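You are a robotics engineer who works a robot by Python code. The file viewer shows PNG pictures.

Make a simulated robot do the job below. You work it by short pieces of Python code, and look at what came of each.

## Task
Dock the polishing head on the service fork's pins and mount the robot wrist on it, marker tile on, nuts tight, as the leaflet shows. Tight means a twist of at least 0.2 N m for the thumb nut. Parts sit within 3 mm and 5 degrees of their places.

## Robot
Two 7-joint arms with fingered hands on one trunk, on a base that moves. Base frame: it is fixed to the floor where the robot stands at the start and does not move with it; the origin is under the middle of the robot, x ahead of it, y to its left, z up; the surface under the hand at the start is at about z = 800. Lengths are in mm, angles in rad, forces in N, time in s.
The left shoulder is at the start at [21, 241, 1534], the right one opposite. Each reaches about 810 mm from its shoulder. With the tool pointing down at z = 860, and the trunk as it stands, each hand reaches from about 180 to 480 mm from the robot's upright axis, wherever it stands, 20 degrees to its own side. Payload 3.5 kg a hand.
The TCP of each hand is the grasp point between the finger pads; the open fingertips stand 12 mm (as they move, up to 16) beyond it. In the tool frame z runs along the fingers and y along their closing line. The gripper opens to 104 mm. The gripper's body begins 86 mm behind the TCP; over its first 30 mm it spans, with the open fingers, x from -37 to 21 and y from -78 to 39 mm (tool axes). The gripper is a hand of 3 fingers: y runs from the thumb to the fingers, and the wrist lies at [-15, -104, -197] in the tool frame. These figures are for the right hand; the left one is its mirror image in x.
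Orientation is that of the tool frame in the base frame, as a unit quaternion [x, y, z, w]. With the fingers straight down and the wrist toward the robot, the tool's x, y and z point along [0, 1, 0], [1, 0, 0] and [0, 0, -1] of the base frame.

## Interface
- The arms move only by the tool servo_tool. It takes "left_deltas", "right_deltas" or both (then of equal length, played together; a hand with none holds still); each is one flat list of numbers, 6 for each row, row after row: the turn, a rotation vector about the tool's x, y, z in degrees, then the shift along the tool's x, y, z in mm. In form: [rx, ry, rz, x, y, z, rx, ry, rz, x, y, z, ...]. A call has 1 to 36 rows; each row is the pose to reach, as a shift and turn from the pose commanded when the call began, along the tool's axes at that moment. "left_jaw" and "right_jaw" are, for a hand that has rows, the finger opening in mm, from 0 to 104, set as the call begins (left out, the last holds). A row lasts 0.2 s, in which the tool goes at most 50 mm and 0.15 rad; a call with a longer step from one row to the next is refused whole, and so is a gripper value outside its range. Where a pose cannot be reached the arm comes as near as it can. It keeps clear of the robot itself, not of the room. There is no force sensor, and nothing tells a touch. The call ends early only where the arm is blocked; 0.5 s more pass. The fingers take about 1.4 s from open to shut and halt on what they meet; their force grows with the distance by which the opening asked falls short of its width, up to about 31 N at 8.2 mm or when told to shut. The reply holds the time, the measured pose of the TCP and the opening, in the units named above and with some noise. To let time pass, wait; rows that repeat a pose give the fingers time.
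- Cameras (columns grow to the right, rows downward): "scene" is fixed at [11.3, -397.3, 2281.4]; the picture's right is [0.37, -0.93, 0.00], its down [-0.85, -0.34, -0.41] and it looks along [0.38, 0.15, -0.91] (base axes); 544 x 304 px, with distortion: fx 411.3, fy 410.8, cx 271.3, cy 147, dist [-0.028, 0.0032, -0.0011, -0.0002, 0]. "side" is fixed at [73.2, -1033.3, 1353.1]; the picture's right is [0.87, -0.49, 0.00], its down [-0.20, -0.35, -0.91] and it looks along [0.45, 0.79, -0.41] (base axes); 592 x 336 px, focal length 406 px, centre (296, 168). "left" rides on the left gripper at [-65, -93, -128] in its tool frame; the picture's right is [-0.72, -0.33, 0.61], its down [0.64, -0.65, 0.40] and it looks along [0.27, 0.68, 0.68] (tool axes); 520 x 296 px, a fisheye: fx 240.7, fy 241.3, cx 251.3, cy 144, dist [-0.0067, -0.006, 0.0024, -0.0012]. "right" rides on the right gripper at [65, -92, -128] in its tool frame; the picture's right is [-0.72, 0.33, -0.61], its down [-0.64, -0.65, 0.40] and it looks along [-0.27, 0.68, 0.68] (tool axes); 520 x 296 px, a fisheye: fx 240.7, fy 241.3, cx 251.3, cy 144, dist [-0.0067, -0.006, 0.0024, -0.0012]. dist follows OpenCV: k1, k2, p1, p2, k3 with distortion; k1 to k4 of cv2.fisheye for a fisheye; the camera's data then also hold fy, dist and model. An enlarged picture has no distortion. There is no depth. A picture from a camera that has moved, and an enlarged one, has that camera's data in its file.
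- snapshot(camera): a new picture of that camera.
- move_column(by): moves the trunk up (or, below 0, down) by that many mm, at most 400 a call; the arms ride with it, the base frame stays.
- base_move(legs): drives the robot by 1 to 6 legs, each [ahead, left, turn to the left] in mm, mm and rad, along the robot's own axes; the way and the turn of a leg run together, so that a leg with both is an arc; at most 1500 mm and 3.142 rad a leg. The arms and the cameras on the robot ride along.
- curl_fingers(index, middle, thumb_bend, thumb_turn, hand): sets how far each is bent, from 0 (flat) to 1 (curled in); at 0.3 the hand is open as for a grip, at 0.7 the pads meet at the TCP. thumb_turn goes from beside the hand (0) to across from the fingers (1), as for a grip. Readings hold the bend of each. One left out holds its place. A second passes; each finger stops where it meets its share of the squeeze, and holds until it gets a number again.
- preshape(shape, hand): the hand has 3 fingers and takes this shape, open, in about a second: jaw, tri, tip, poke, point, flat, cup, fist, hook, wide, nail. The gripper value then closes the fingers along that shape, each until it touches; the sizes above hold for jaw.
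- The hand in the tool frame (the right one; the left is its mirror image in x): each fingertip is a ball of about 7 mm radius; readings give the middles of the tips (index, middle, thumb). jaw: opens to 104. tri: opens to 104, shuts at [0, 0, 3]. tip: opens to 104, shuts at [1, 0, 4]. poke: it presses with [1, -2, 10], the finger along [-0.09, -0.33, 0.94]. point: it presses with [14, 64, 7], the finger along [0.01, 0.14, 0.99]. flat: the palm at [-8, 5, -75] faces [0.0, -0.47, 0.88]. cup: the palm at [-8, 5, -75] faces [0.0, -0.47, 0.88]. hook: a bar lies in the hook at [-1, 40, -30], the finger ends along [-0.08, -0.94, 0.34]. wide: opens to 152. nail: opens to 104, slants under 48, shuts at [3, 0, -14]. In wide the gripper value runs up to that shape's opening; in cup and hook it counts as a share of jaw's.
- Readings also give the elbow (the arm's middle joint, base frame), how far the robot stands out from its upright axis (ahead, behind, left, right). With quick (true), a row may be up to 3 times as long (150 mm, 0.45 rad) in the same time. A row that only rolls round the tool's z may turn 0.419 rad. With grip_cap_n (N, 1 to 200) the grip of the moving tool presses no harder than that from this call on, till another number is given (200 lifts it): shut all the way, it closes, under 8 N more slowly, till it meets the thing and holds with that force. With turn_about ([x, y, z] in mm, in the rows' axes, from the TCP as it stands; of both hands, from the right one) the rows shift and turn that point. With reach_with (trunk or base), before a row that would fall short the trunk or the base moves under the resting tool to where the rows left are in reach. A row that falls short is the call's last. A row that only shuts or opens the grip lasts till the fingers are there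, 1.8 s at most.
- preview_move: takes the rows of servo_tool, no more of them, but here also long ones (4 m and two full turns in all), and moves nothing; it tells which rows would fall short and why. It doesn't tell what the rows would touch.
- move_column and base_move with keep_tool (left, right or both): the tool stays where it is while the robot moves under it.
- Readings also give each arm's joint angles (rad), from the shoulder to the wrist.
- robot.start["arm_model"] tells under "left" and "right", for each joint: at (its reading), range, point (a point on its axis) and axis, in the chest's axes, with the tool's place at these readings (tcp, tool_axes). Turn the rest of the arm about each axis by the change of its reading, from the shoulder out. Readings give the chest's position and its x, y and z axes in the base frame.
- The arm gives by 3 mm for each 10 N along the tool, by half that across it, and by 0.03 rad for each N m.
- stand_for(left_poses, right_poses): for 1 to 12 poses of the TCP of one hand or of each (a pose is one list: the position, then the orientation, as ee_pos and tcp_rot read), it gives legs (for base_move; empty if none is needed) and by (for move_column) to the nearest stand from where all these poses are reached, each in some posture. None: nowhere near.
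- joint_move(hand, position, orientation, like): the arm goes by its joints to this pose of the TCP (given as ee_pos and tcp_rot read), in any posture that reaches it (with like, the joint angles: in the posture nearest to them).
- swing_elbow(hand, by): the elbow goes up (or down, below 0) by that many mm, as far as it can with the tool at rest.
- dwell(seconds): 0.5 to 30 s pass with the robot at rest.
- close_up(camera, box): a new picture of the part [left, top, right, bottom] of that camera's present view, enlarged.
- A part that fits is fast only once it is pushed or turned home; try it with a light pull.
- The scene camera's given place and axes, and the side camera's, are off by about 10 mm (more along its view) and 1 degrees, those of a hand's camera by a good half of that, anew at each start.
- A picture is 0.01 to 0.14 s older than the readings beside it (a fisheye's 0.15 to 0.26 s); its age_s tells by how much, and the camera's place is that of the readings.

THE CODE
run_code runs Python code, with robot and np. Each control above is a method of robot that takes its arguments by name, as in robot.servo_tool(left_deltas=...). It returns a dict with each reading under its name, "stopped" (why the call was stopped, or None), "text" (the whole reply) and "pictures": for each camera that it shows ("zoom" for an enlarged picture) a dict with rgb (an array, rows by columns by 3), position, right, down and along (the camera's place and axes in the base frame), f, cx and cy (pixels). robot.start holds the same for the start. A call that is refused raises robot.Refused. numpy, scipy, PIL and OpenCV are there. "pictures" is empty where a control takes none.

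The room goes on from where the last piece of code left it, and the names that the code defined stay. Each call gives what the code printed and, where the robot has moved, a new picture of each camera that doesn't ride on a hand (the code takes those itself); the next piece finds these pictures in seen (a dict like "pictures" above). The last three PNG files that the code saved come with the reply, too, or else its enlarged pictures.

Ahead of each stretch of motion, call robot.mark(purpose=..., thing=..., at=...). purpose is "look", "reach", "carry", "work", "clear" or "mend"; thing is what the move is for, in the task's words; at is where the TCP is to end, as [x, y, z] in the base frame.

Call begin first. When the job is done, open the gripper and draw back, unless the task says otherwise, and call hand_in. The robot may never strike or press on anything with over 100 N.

Request:
begin()

```text
The code runs in /workdir/runs/start0.
time_s: 0.0
left_ee_pos: [408.4, 261.1, 1209.2]
left_tcp_rot: [0.707, 0.707, 0.001, 0.0]
left_gripper_width: 103.8
left_shape: jaw
left_bend: [0.3, 0.3, 0.3, 0.97]
left_fingertips: [[-5.8, 58.4, 2.8], [11.2, 58.9, 3.3], [0.1, -58.6, 1.8]]
left_joint angles: [0.103, 0.361, -0.077, 2.213, 0.264, -1.616, 0.272]
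left_elbow: [77.6, 344.5, 1257.9]
right_ee_pos: [401.7, -79.7, 1142.7]
right_tcp_rot: [0.707, 0.708, 0.0, 0.0]
right_gripper_width: 103.9
right_shape: jaw
right_bend: [0.3, 0.3, 0.3, 0.97]
right_fingertips: [[6.3, 58.2, 2.6], [-11.3, 59.2, 4.5], [-1.0, -58.9, 2.6]]
right_joint angles: [0.476, 0.4, -1.007, 1.979, 0.059, -1.552, 1.054]
right_elbow: [166.6, -336.1, 1284.9]
trunk travel left (down, up): [-628.0, 126.0]
robot x, y, heading: [3.4, 1.6, -0.001]
stands out: [484.0, 240.0, 408.0, 404.0]
chest position: [1.7, -0.0, 1533.6]
chest axes: [[1.0, 0.0, -0.0034], [0.0, 1.0, 0.0], [0.0034, 0.0, 1.0]]
at 0 s; pictures: scene, side
```

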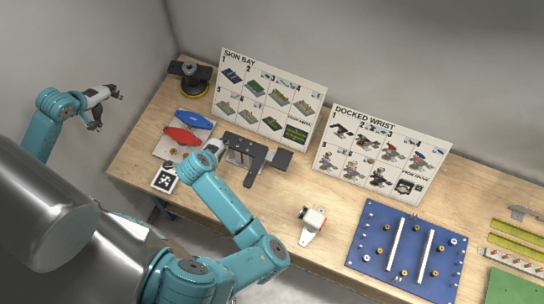

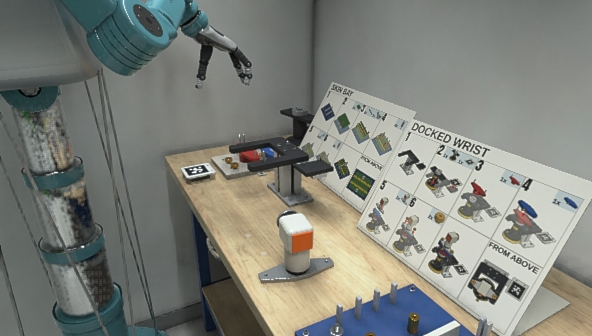

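```python
from PIL import Image
import os, json
print(robot.start.keys())
def save(p, name):
    Image.fromarray(np.asarray(p['rgb']).astype(np.uint8)).save(name)
def cu(cam, box, name):
    r = robot.close_up(camera=cam, box=box)
    p = r['pictures']['zoom']
    save(p, name)
    return p
p=cu('side',[350,110,592,336],'a.png')
print({k:(v if k!='rgb' else v.shape) for k,v in p.items()})
p=cu('scene',[305,95,455,215],'b.png')
p=cu('scene',[140,50,310,200],'c.png')
```

```text
dict_keys(['stopped', 'text', 'time_s', 'left_ee_pos', 'left_tcp_rot', 'left_gripper_width', 'left_shape', 'left_bend', 'left_fingertips', 'left_joint angles', 'left_elbow', 'right_ee_pos', 'right_tcp_rot', 'right_gripper_width', 'right_shape', 'right_bend', 'right_fingertips', 'right_joint angles', 'right_elbow', 'trunk travel left (down, up)', 'robot x, y, heading', 'stands out', 'chest position', 'chest axes', 'pictures', 'arm_model'])
{'position': array([   73.2, -1033.3,  1353.1]), 'right': array([ 0.8698, -0.4933,  0.    ]), 'down': array([-0.2012, -0.3548, -0.913 ]), 'along': array([ 0.4504,  0.7942, -0.4079]), 'f': 603.0, 'cx': 151.9, 'cy': 86.2, 'age_s': 0.109, 'rgb': (336, 592, 3)}
at 0 s; pictures: a.png, b.png, c.png
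```

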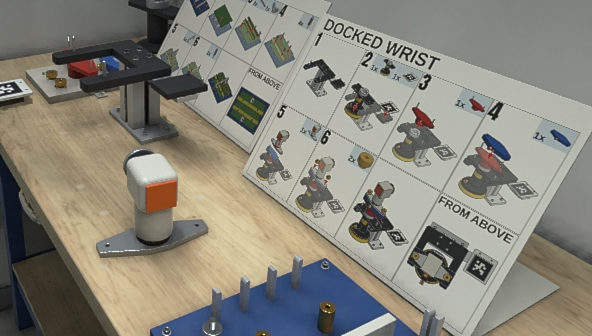

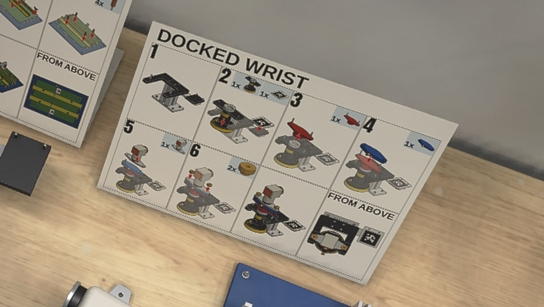

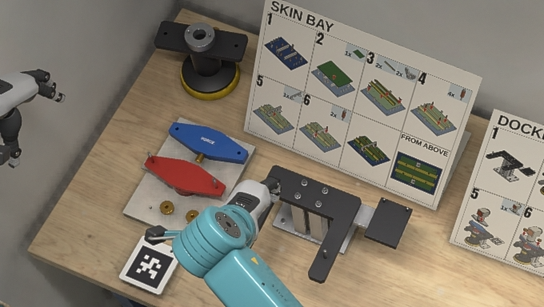

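```python
def big(p,name,s=2):
    im=Image.fromarray(np.asarray(p['rgb']).astype(np.uint8)); im=im.resize((im.width*s,im.height*s),Image.LANCZOS); im.save(name)
def cu(cam, box, name,s=2):
    r = robot.close_up(camera=cam, box=box)
    p = r['pictures']['zoom']
    big(p, name,s)
    return p
p=cu('side',[390,135,490,195],'a.png')
p=cu('side',[450,160,590,245],'b.png')
p=cu('side',[355,185,455,265],'c.png')
```

```text
at 0 s; pictures: a.png, b.png, c.png
```

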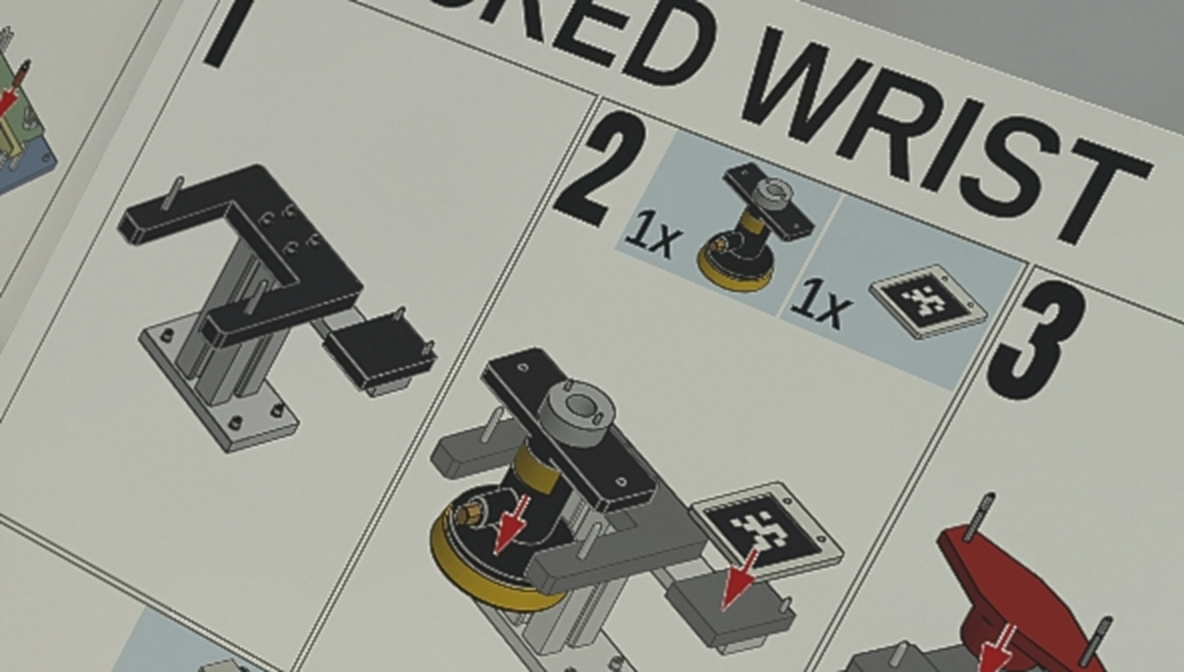

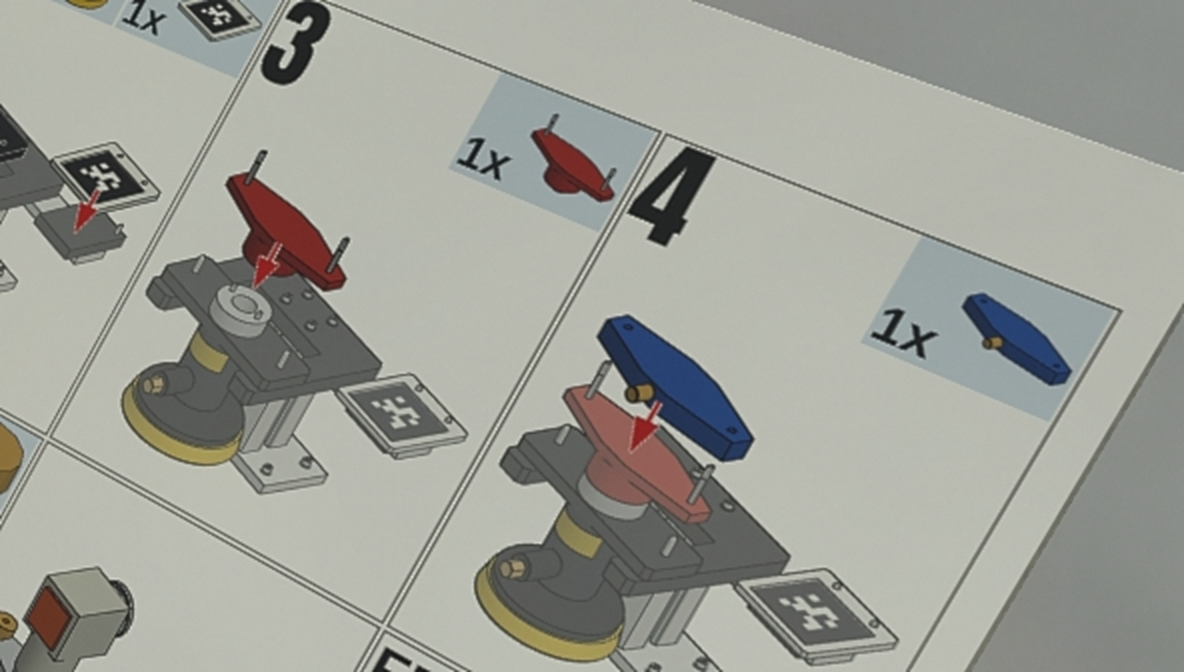

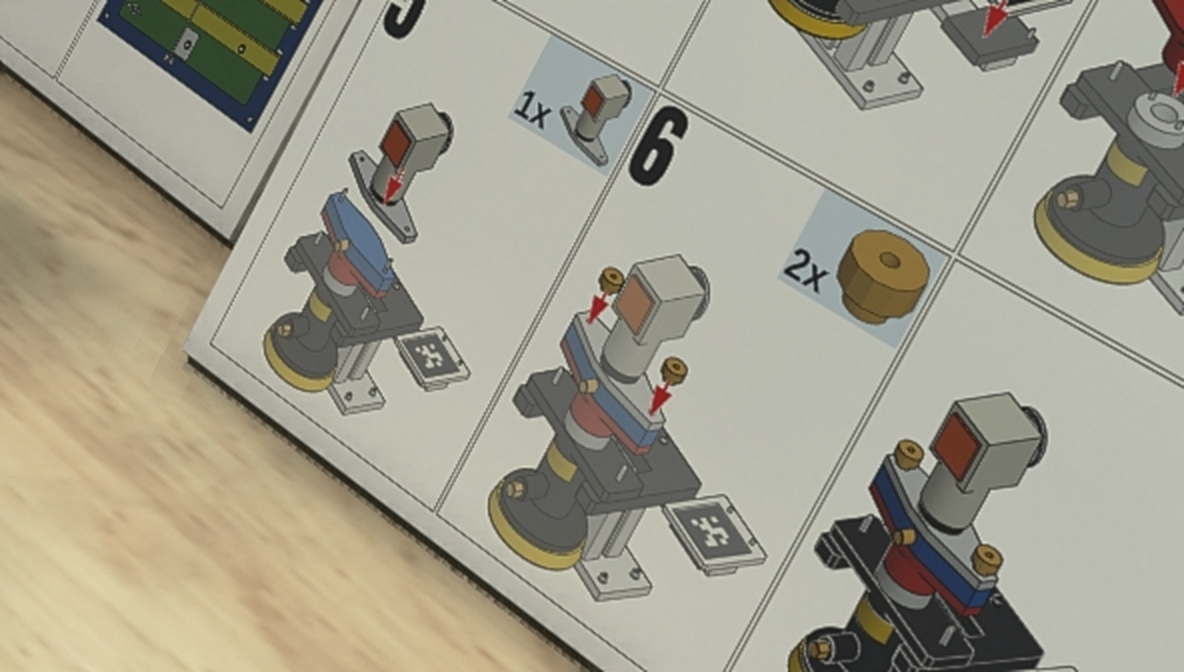

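```python
p=cu('side',[420,225,540,310],'a.png')
p=cu('scene',[385,170,435,205],'b.png')
p=cu('scene',[320,110,400,170],'c.png')
```

```text
at 0 s; pictures: a.png, b.png, c.png
```

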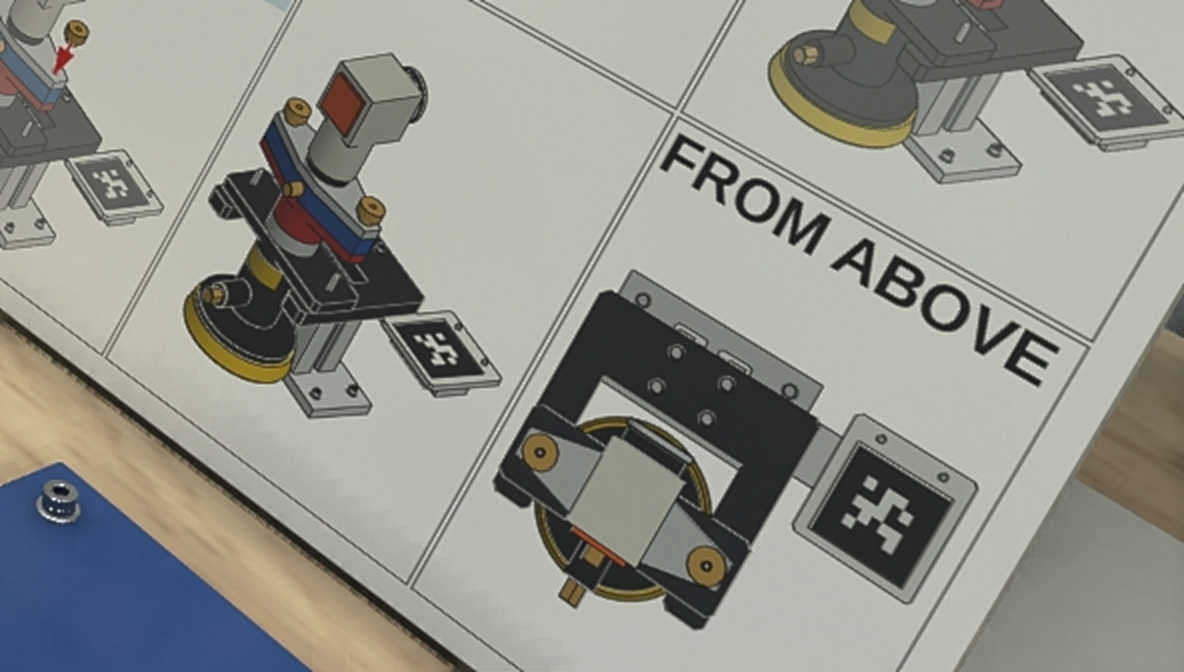

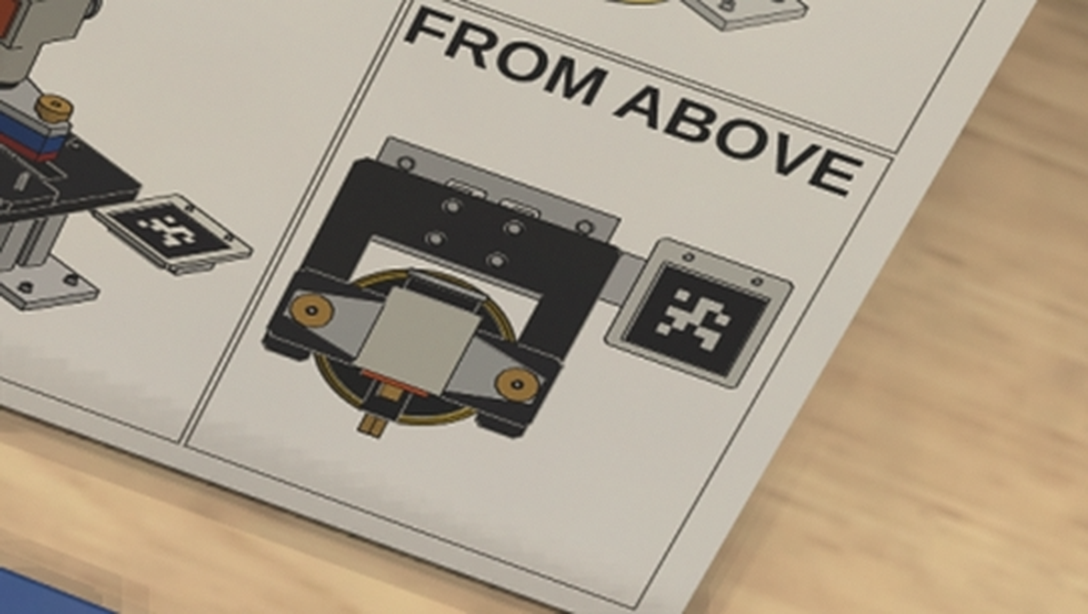

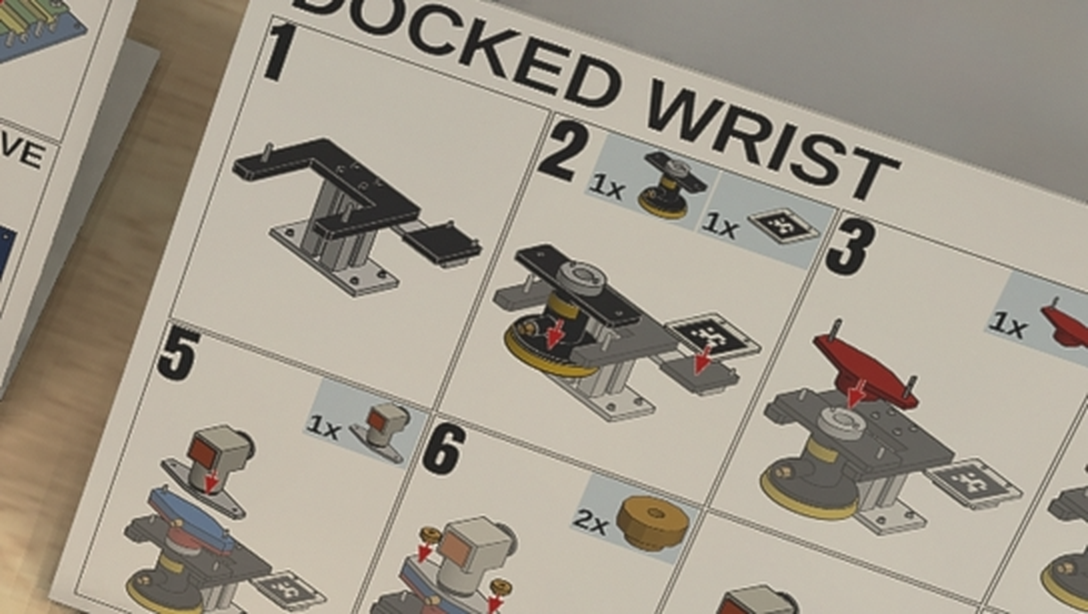

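```python
p=cu('scene',[160,52,230,102],'a.png')
p=cu('scene',[145,102,225,162],'b.png')
p=cu('scene',[210,125,300,190],'c.png')
```

```text
at 0 s; pictures: a.png, b.png, c.png
```

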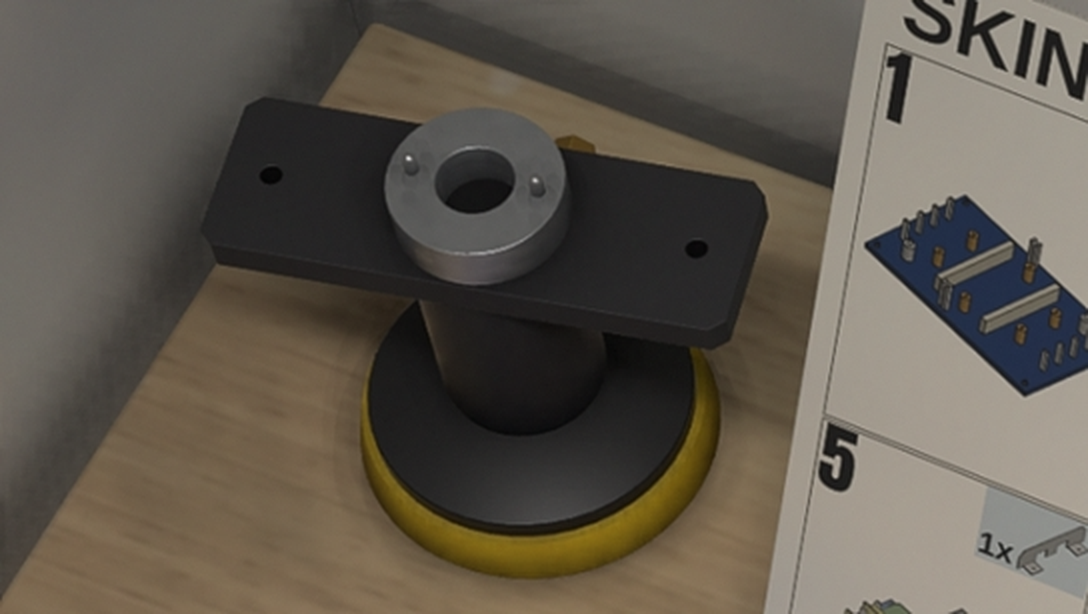

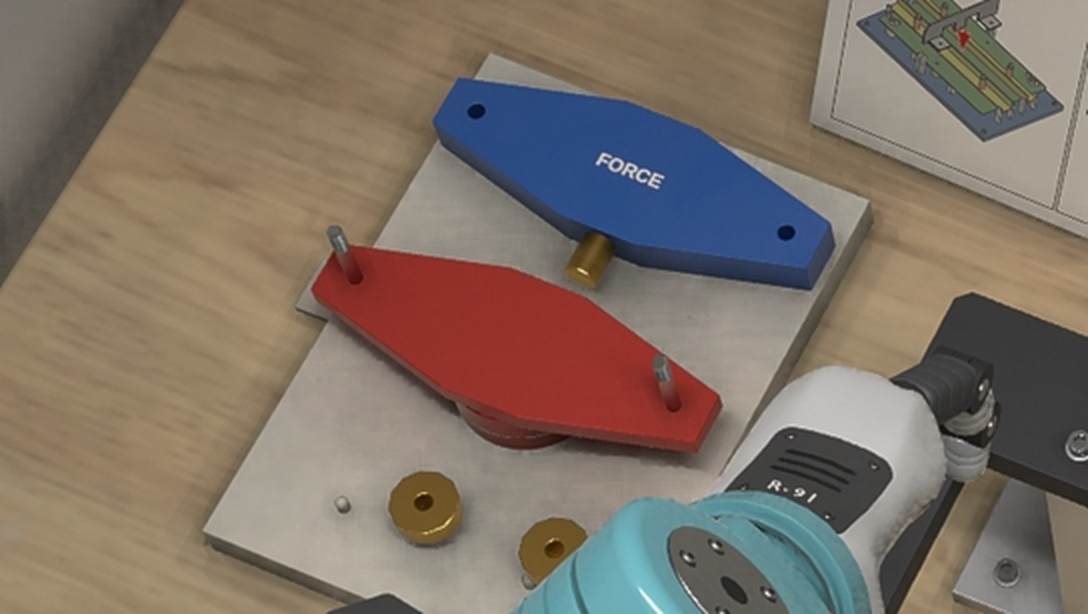

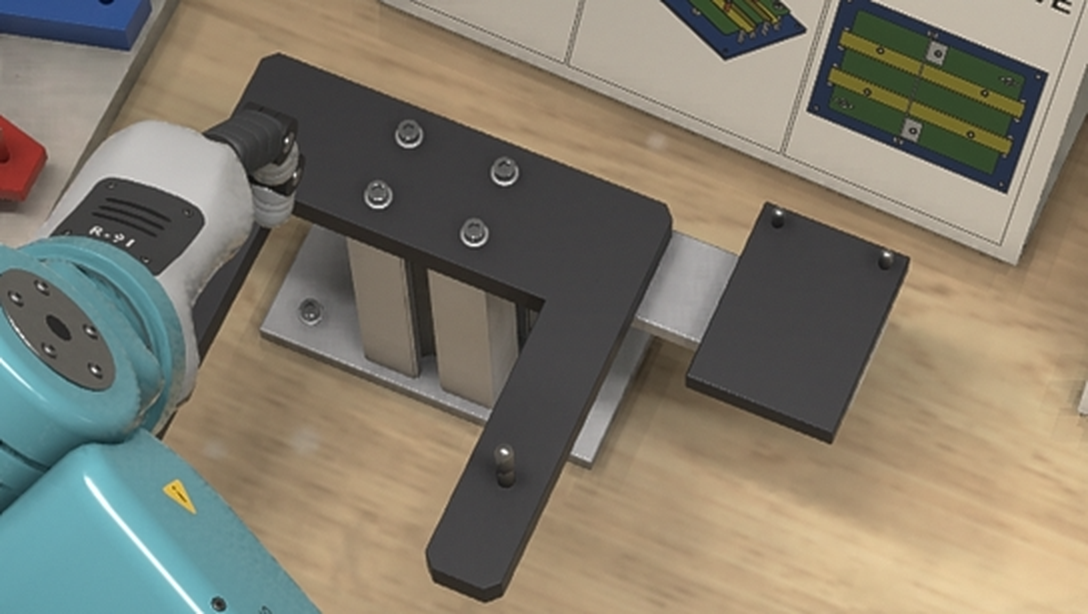

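```python
p=cu('side',[175,125,285,190],'a.png')
p=cu('side',[230,130,340,210],'b.png')
p=cu('side',[240,205,350,290],'c.png')
```

```text
at 0 s; pictures: a.png, b.png, c.png
```

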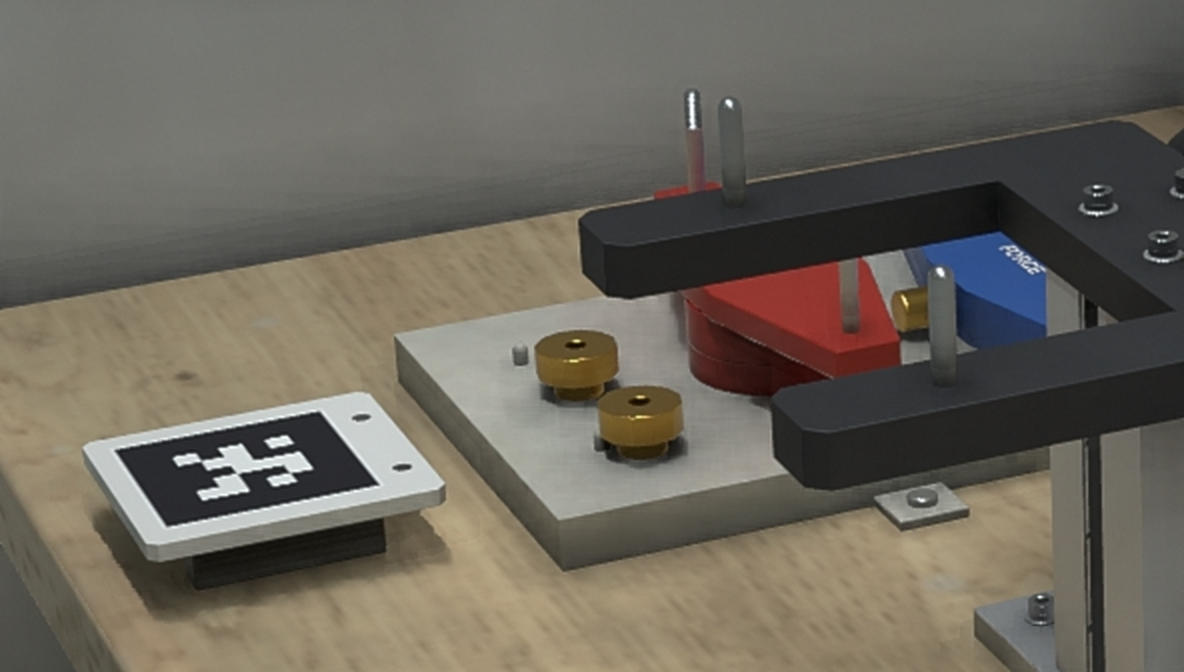

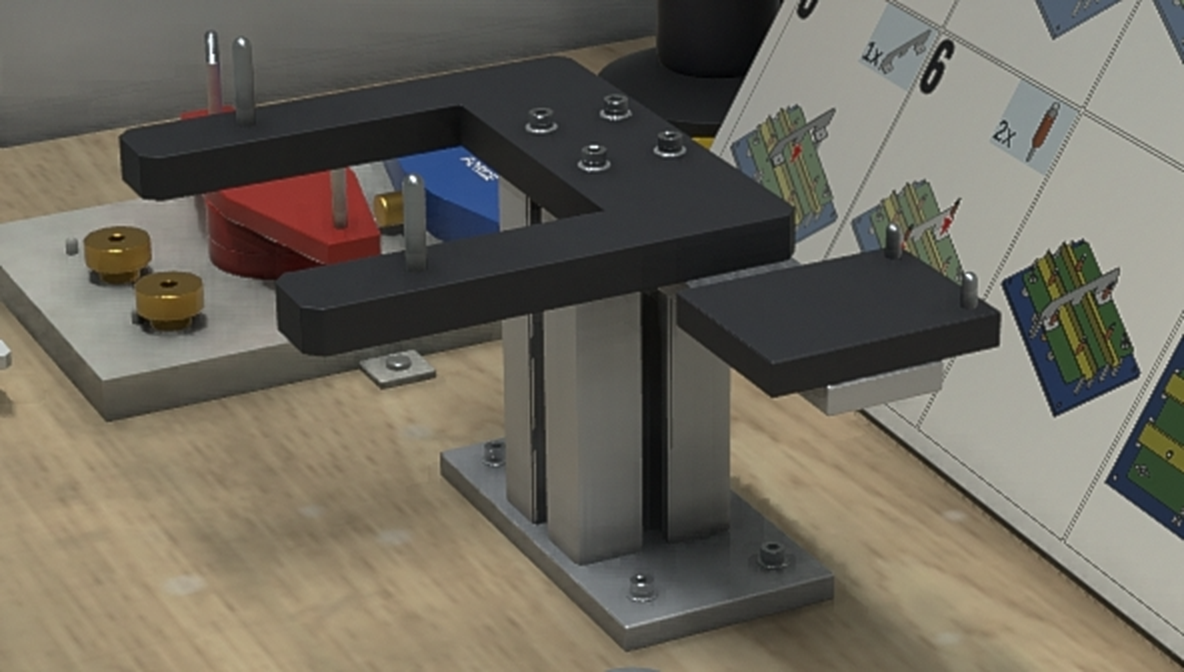

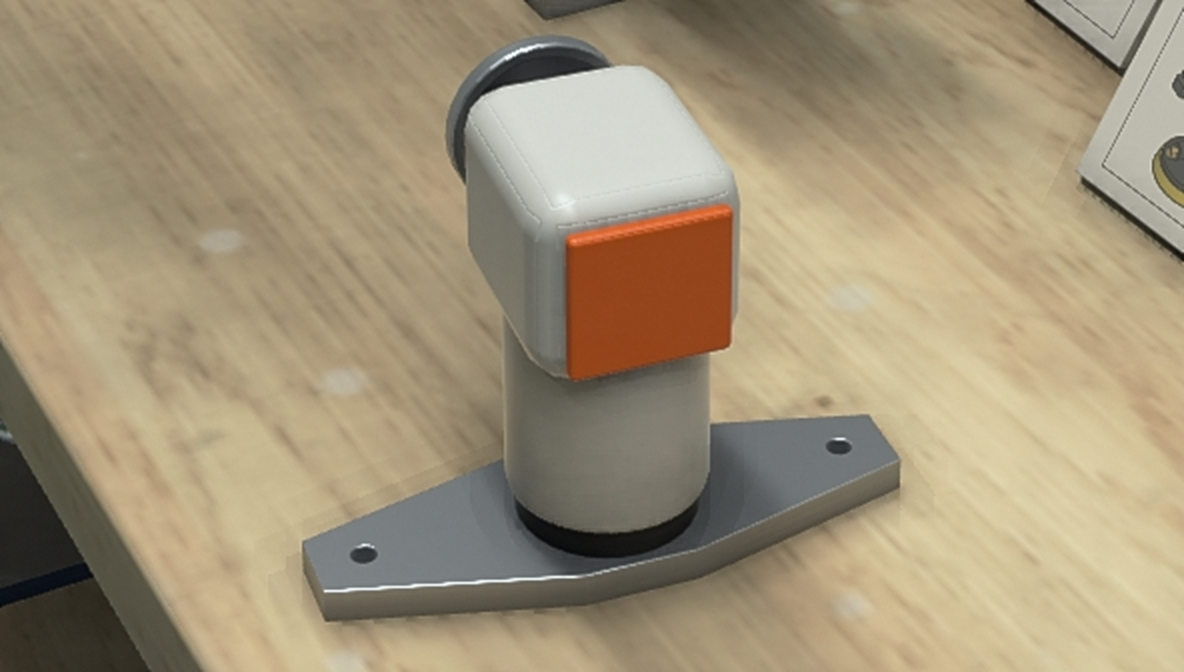

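```python
PICS={}
def snap(cam,name,s=2):
    r=robot.snapshot(camera=cam); p=r['pictures'][cam]; big(p,name,s); return p
p=snap('left','a.png'); print({k:(v if k!='rgb' else v.shape) for k,v in p.items()}); PICS['L0']=p
p=snap('right','b.png'); print({k:(v if k!='rgb' else v.shape) for k,v in p.items()}); PICS['R0']=p
p=snap('scene','c.png'); print({k:(v if k!='rgb' else v.shape) for k,v in p.items()}); PICS['S0']=p
print(json.dumps(robot.start['arm_model'],default=lambda o:np.asarray(o).tolist()))
```

```text
{'position': array([ 315.3,  196.8, 1340. ]), 'right': array([-0.328 , -0.7188, -0.6131]), 'down': array([-0.6519,  0.6418, -0.4038]), 'along': array([ 0.6837,  0.2672, -0.6791]), 'f': 240.7, 'cx': 251.3, 'cy': 144.0, 'fy': 241.3, 'dist': array([-0.0067, -0.006 ,  0.0024, -0.0012]), 'model': 'fisheye', 'age_s': 0.208, 'rgb': (296, 520, 3)}
{'position': array([ 308.3,  -15.9, 1271.4]), 'right': array([ 0.3265, -0.7185,  0.6142]), 'down': array([-0.6537, -0.6409, -0.4023]), 'along': array([ 0.6828, -0.2701, -0.6789]), 'f': 240.7, 'cx': 251.3, 'cy': 144.0, 'fy': 241.3, 'dist': array([-0.0067, -0.006 ,  0.0024, -0.0012]), 'model': 'fisheye', 'age_s': 0.237, 'rgb': (296, 520, 3)}
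{'position': array([  11.3, -397.3, 2281.4]), 'right': array([ 0.3686, -0.9296,  0.    ]), 'down': array([-0.8497, -0.337 , -0.4056]), 'along': array([ 0.377 ,  0.1495, -0.9141]), 'f': 411.3, 'cx': 271.3, 'cy': 147.0, 'fy': 410.8, 'dist': array([-0.028 ,  0.0032, -0.0011, -0.0002,  0.    ]), 'model': 'radial', 'age_s': 0.122, 'rgb': (304, 544, 3)}
{"left": {"at": [0.10297, 0.36041, -0.07749, 2.21343, 0.26354, -1.61652, 0.27297], "range": [[-1.15192, 2.96706], [-0.40143, 2.56563], [-2.56563, 2.56563], [0.03491, 2.51327], [-2.86234, 2.86234], [-2.00713, 2.00713], [-3.00197, 3.00197]], "point": [[20.0, 173.5, 0.0], [20.0, 240.5, 0.0], [28.7, 272.4, -84.2], [77.6, 344.8, -278.6], [162.7, 327.7, -243.6], [302.5, 276.7, -126.6], [335.8, 276.7, -170.4]], "axis": [[0.0, -1.0, 0.0], [0.9947, 0.0, 0.1028], [-0.0962, -0.3527, 0.9308], [-0.0409, -0.9329, -0.3577], [-0.7386, 0.2694, -0.618], [-0.2148, -0.9629, -0.163], [-0.6046, 0.0001, 0.7965]], "slides": [false, false, false, false, false, false, false], "tcp": [407.7, 261.6, -323.5], "tool_axes": [[0.0001, 1.0, 0.0], [1.0, -0.0001, 0.0035], [0.0035, 0.0, -1.0]]}, "right": {"at": [0.47735, 0.39898, -1.00775, 1.9792, 0.05986, -1.55125, 1.05383], "range": [[-1.15192, 2.96706], [-0.40143, 2.56563], [-2.56563, 2.56563], [0.03491, 2.51327], [-2.86234, 2.86234], [-2.00713, 2.00713], [-3.00197, 3.00197]], "point": [[20.0, -173.5, 0.0], [20.0, -240.5, 0.0], [58.3, -275.7, -74.1], [165.6, -335.3, -248.2], [220.0, -259.2, -245.1], [296.8, -94.6, -191.7], [330.0, -94.6, -235.5]], "axis": [[0.0, -1.0, 0.0], [-0.8882, 0.0, -0.4594], [0.4233, -0.3885, -0.8185], [0.6559, -0.4918, 0.5727], [0.4055, 0.8694, 0.2823], [0.6928, -0.4938, 0.5255], [0.6041, -0.0005, -0.7969]], "slides": [false, false, false, false, false, false, false], "tcp": [401.8, -79.6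, -388.7], "tool_axes": [[-0.0001, 1.0, -0.0007], [1.0, 0.0001, 0.0029], [0.0029, -0.0007, -1.0]]}}
at 0 s; pictures: a.png, b.png, c.png
```

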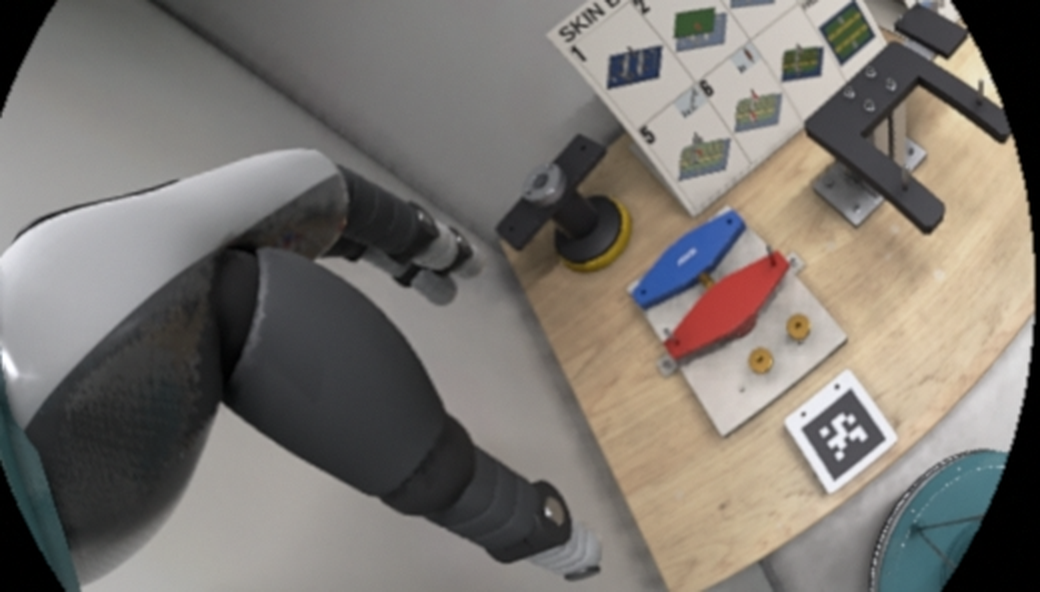

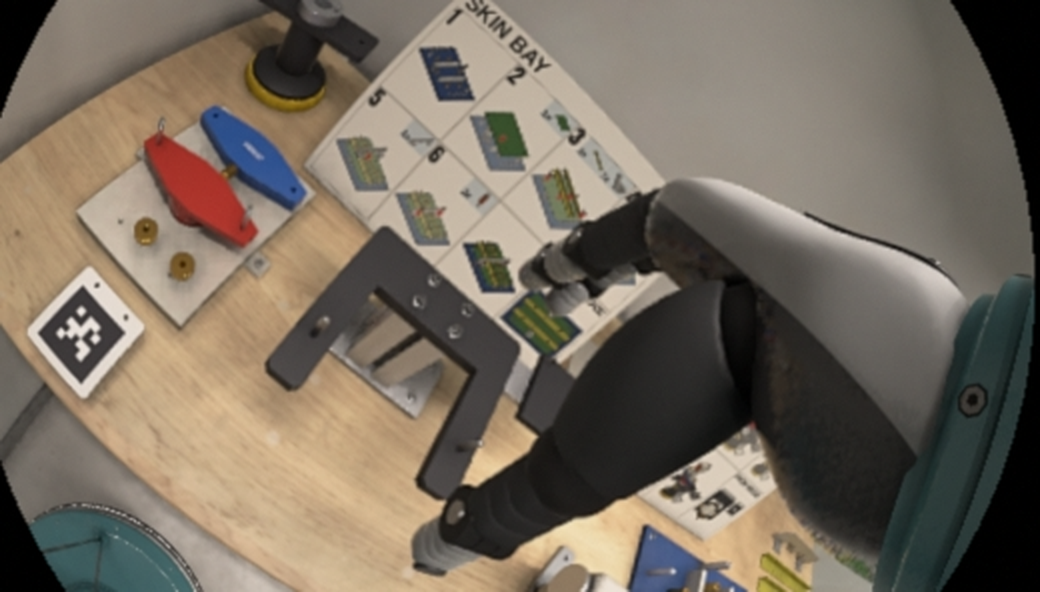

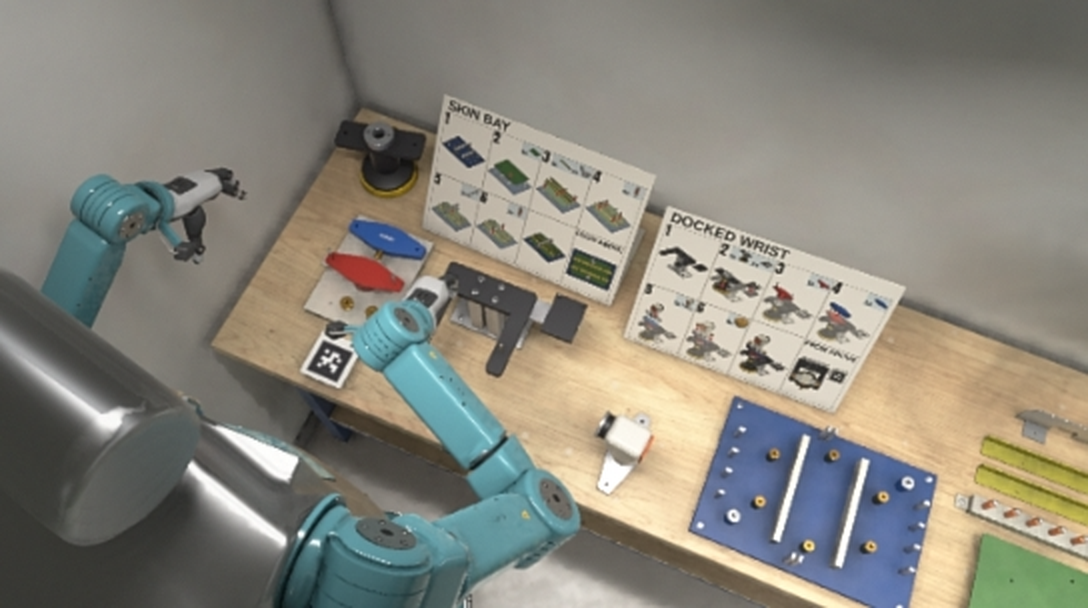

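```python
from scipy.spatial.transform import Rotation as Rot
import cv2
def cu(cam, box, key, fn=None, s=2):
    r = robot.close_up(camera=cam, box=box)
    p = dict(r['pictures']['zoom']); p['cam']=cam
    for h in ('left','right'):
        if h+'_ee_pos' in r: p[h]=(np.array(r[h+'_ee_pos']),np.array(r[h+'_tcp_rot']))
    PICS[key]=p
    if fn: big(p, fn,s)
    return p,r
p,r=cu('left',[300,95,460,255],'L1','a.png')
print({k:(v if k!='rgb' else v.shape) for k,v in p.items()}); print(r.keys()); print(r['text'])
p,r=cu('left',[390,0,520,125],'L2','b.png')
p,r=cu('left',[240,55,330,145],'L3','c.png')
```

```text
{'position': array([ 315.3,  196.8, 1340. ]), 'right': array([-0.328 , -0.7188, -0.6131]), 'down': array([-0.6519,  0.6418, -0.4038]), 'along': array([ 0.6837,  0.2672, -0.6791]), 'f': 453.1, 'cx': -93.6, 'cy': 161.9, 'age_s': 0.208, 'rgb': (520, 520, 3), 'cam': 'left'}
dict_keys(['stopped', 'text', '1.88 times; it has an f, cx and cy of its own', 'pictures'])
1.88 times; it has an f, cx and cy of its own
at 0 s; pictures: a.png, b.png, c.png
```

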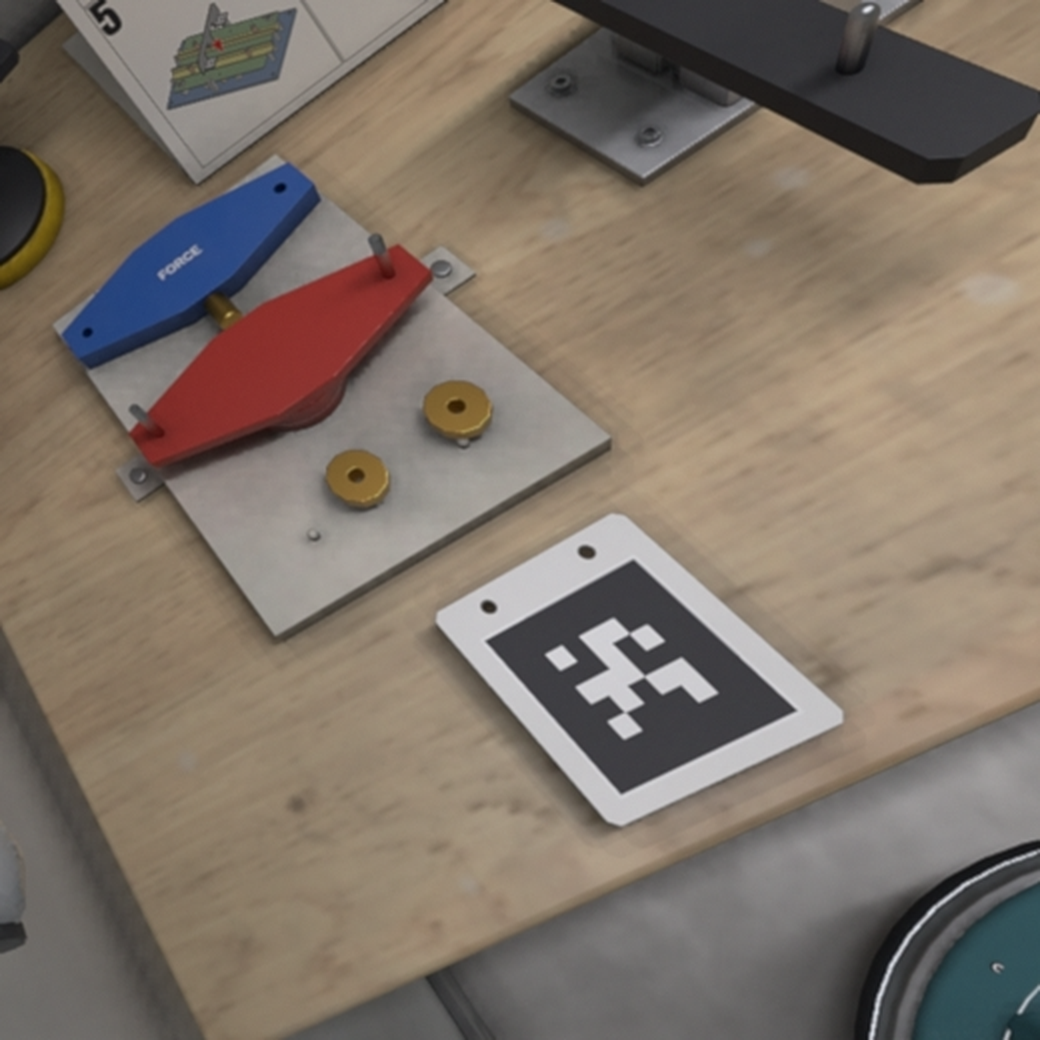

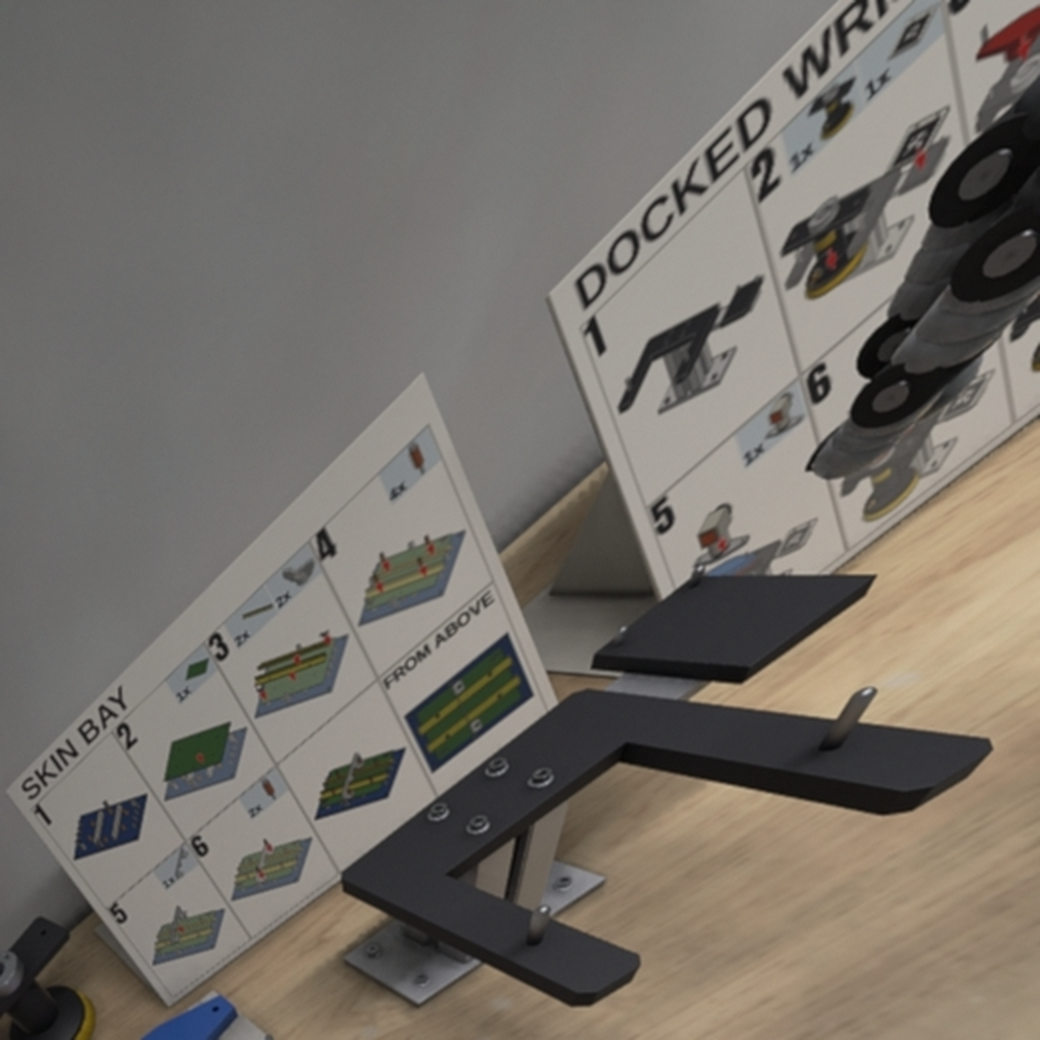

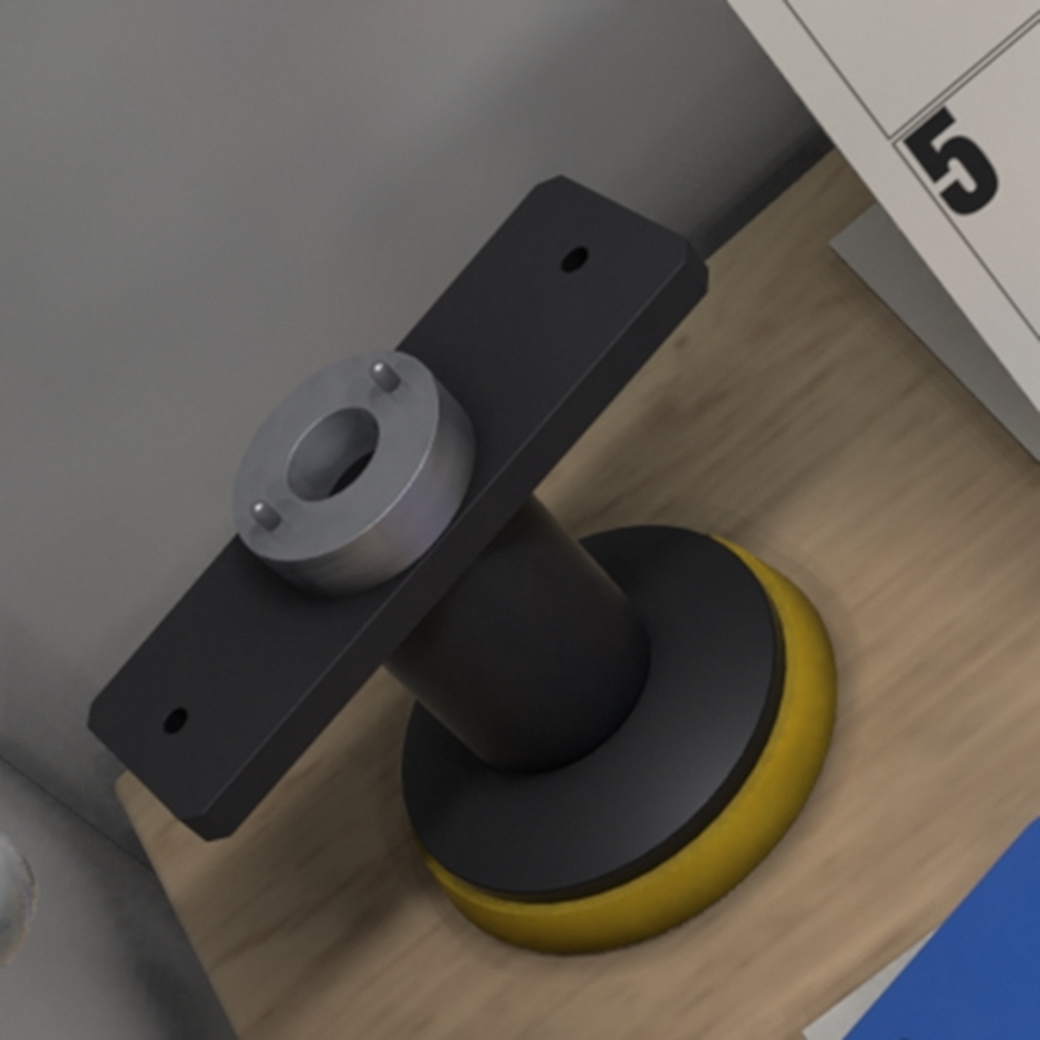

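```python
p,r=cu('right',[10,45,165,200],'R1','a.png')
p,r=cu('right',[125,105,290,260],'R2','b.png')
p,r=cu('right',[115,0,195,62],'R3','c.png')
for k in ['L1','L2','L3','R1','R2','R3']: print(k,PICS[k]['f'],PICS[k]['cx'],PICS[k]['cy'],PICS[k]['rgb'].shape,PICS[k]['position'])
```

```text
L1 453.1 -93.6 161.9 (520, 520, 3) [ 315.3  196.8 1340. ]
L2 253.0 -22.7 542.4 (520, 520, 3) [ 315.3  196.8 1340. ]
L3 1277.6 63.1 514.3 (520, 520, 3) [ 315.3  196.8 1340. ]
R1 360.7 655.6 324.4 (520, 520, 3) [ 308.3  -15.9 1271.4]
R2 636.7 407.3 130.6 (520, 520, 3) [ 308.3  -15.9 1271.4]
R3 1036.6 777.3 856.6 (520, 520, 3) [ 308.3  -15.9 1271.4]
at 0 s; pictures: a.png, b.png, c.png
```

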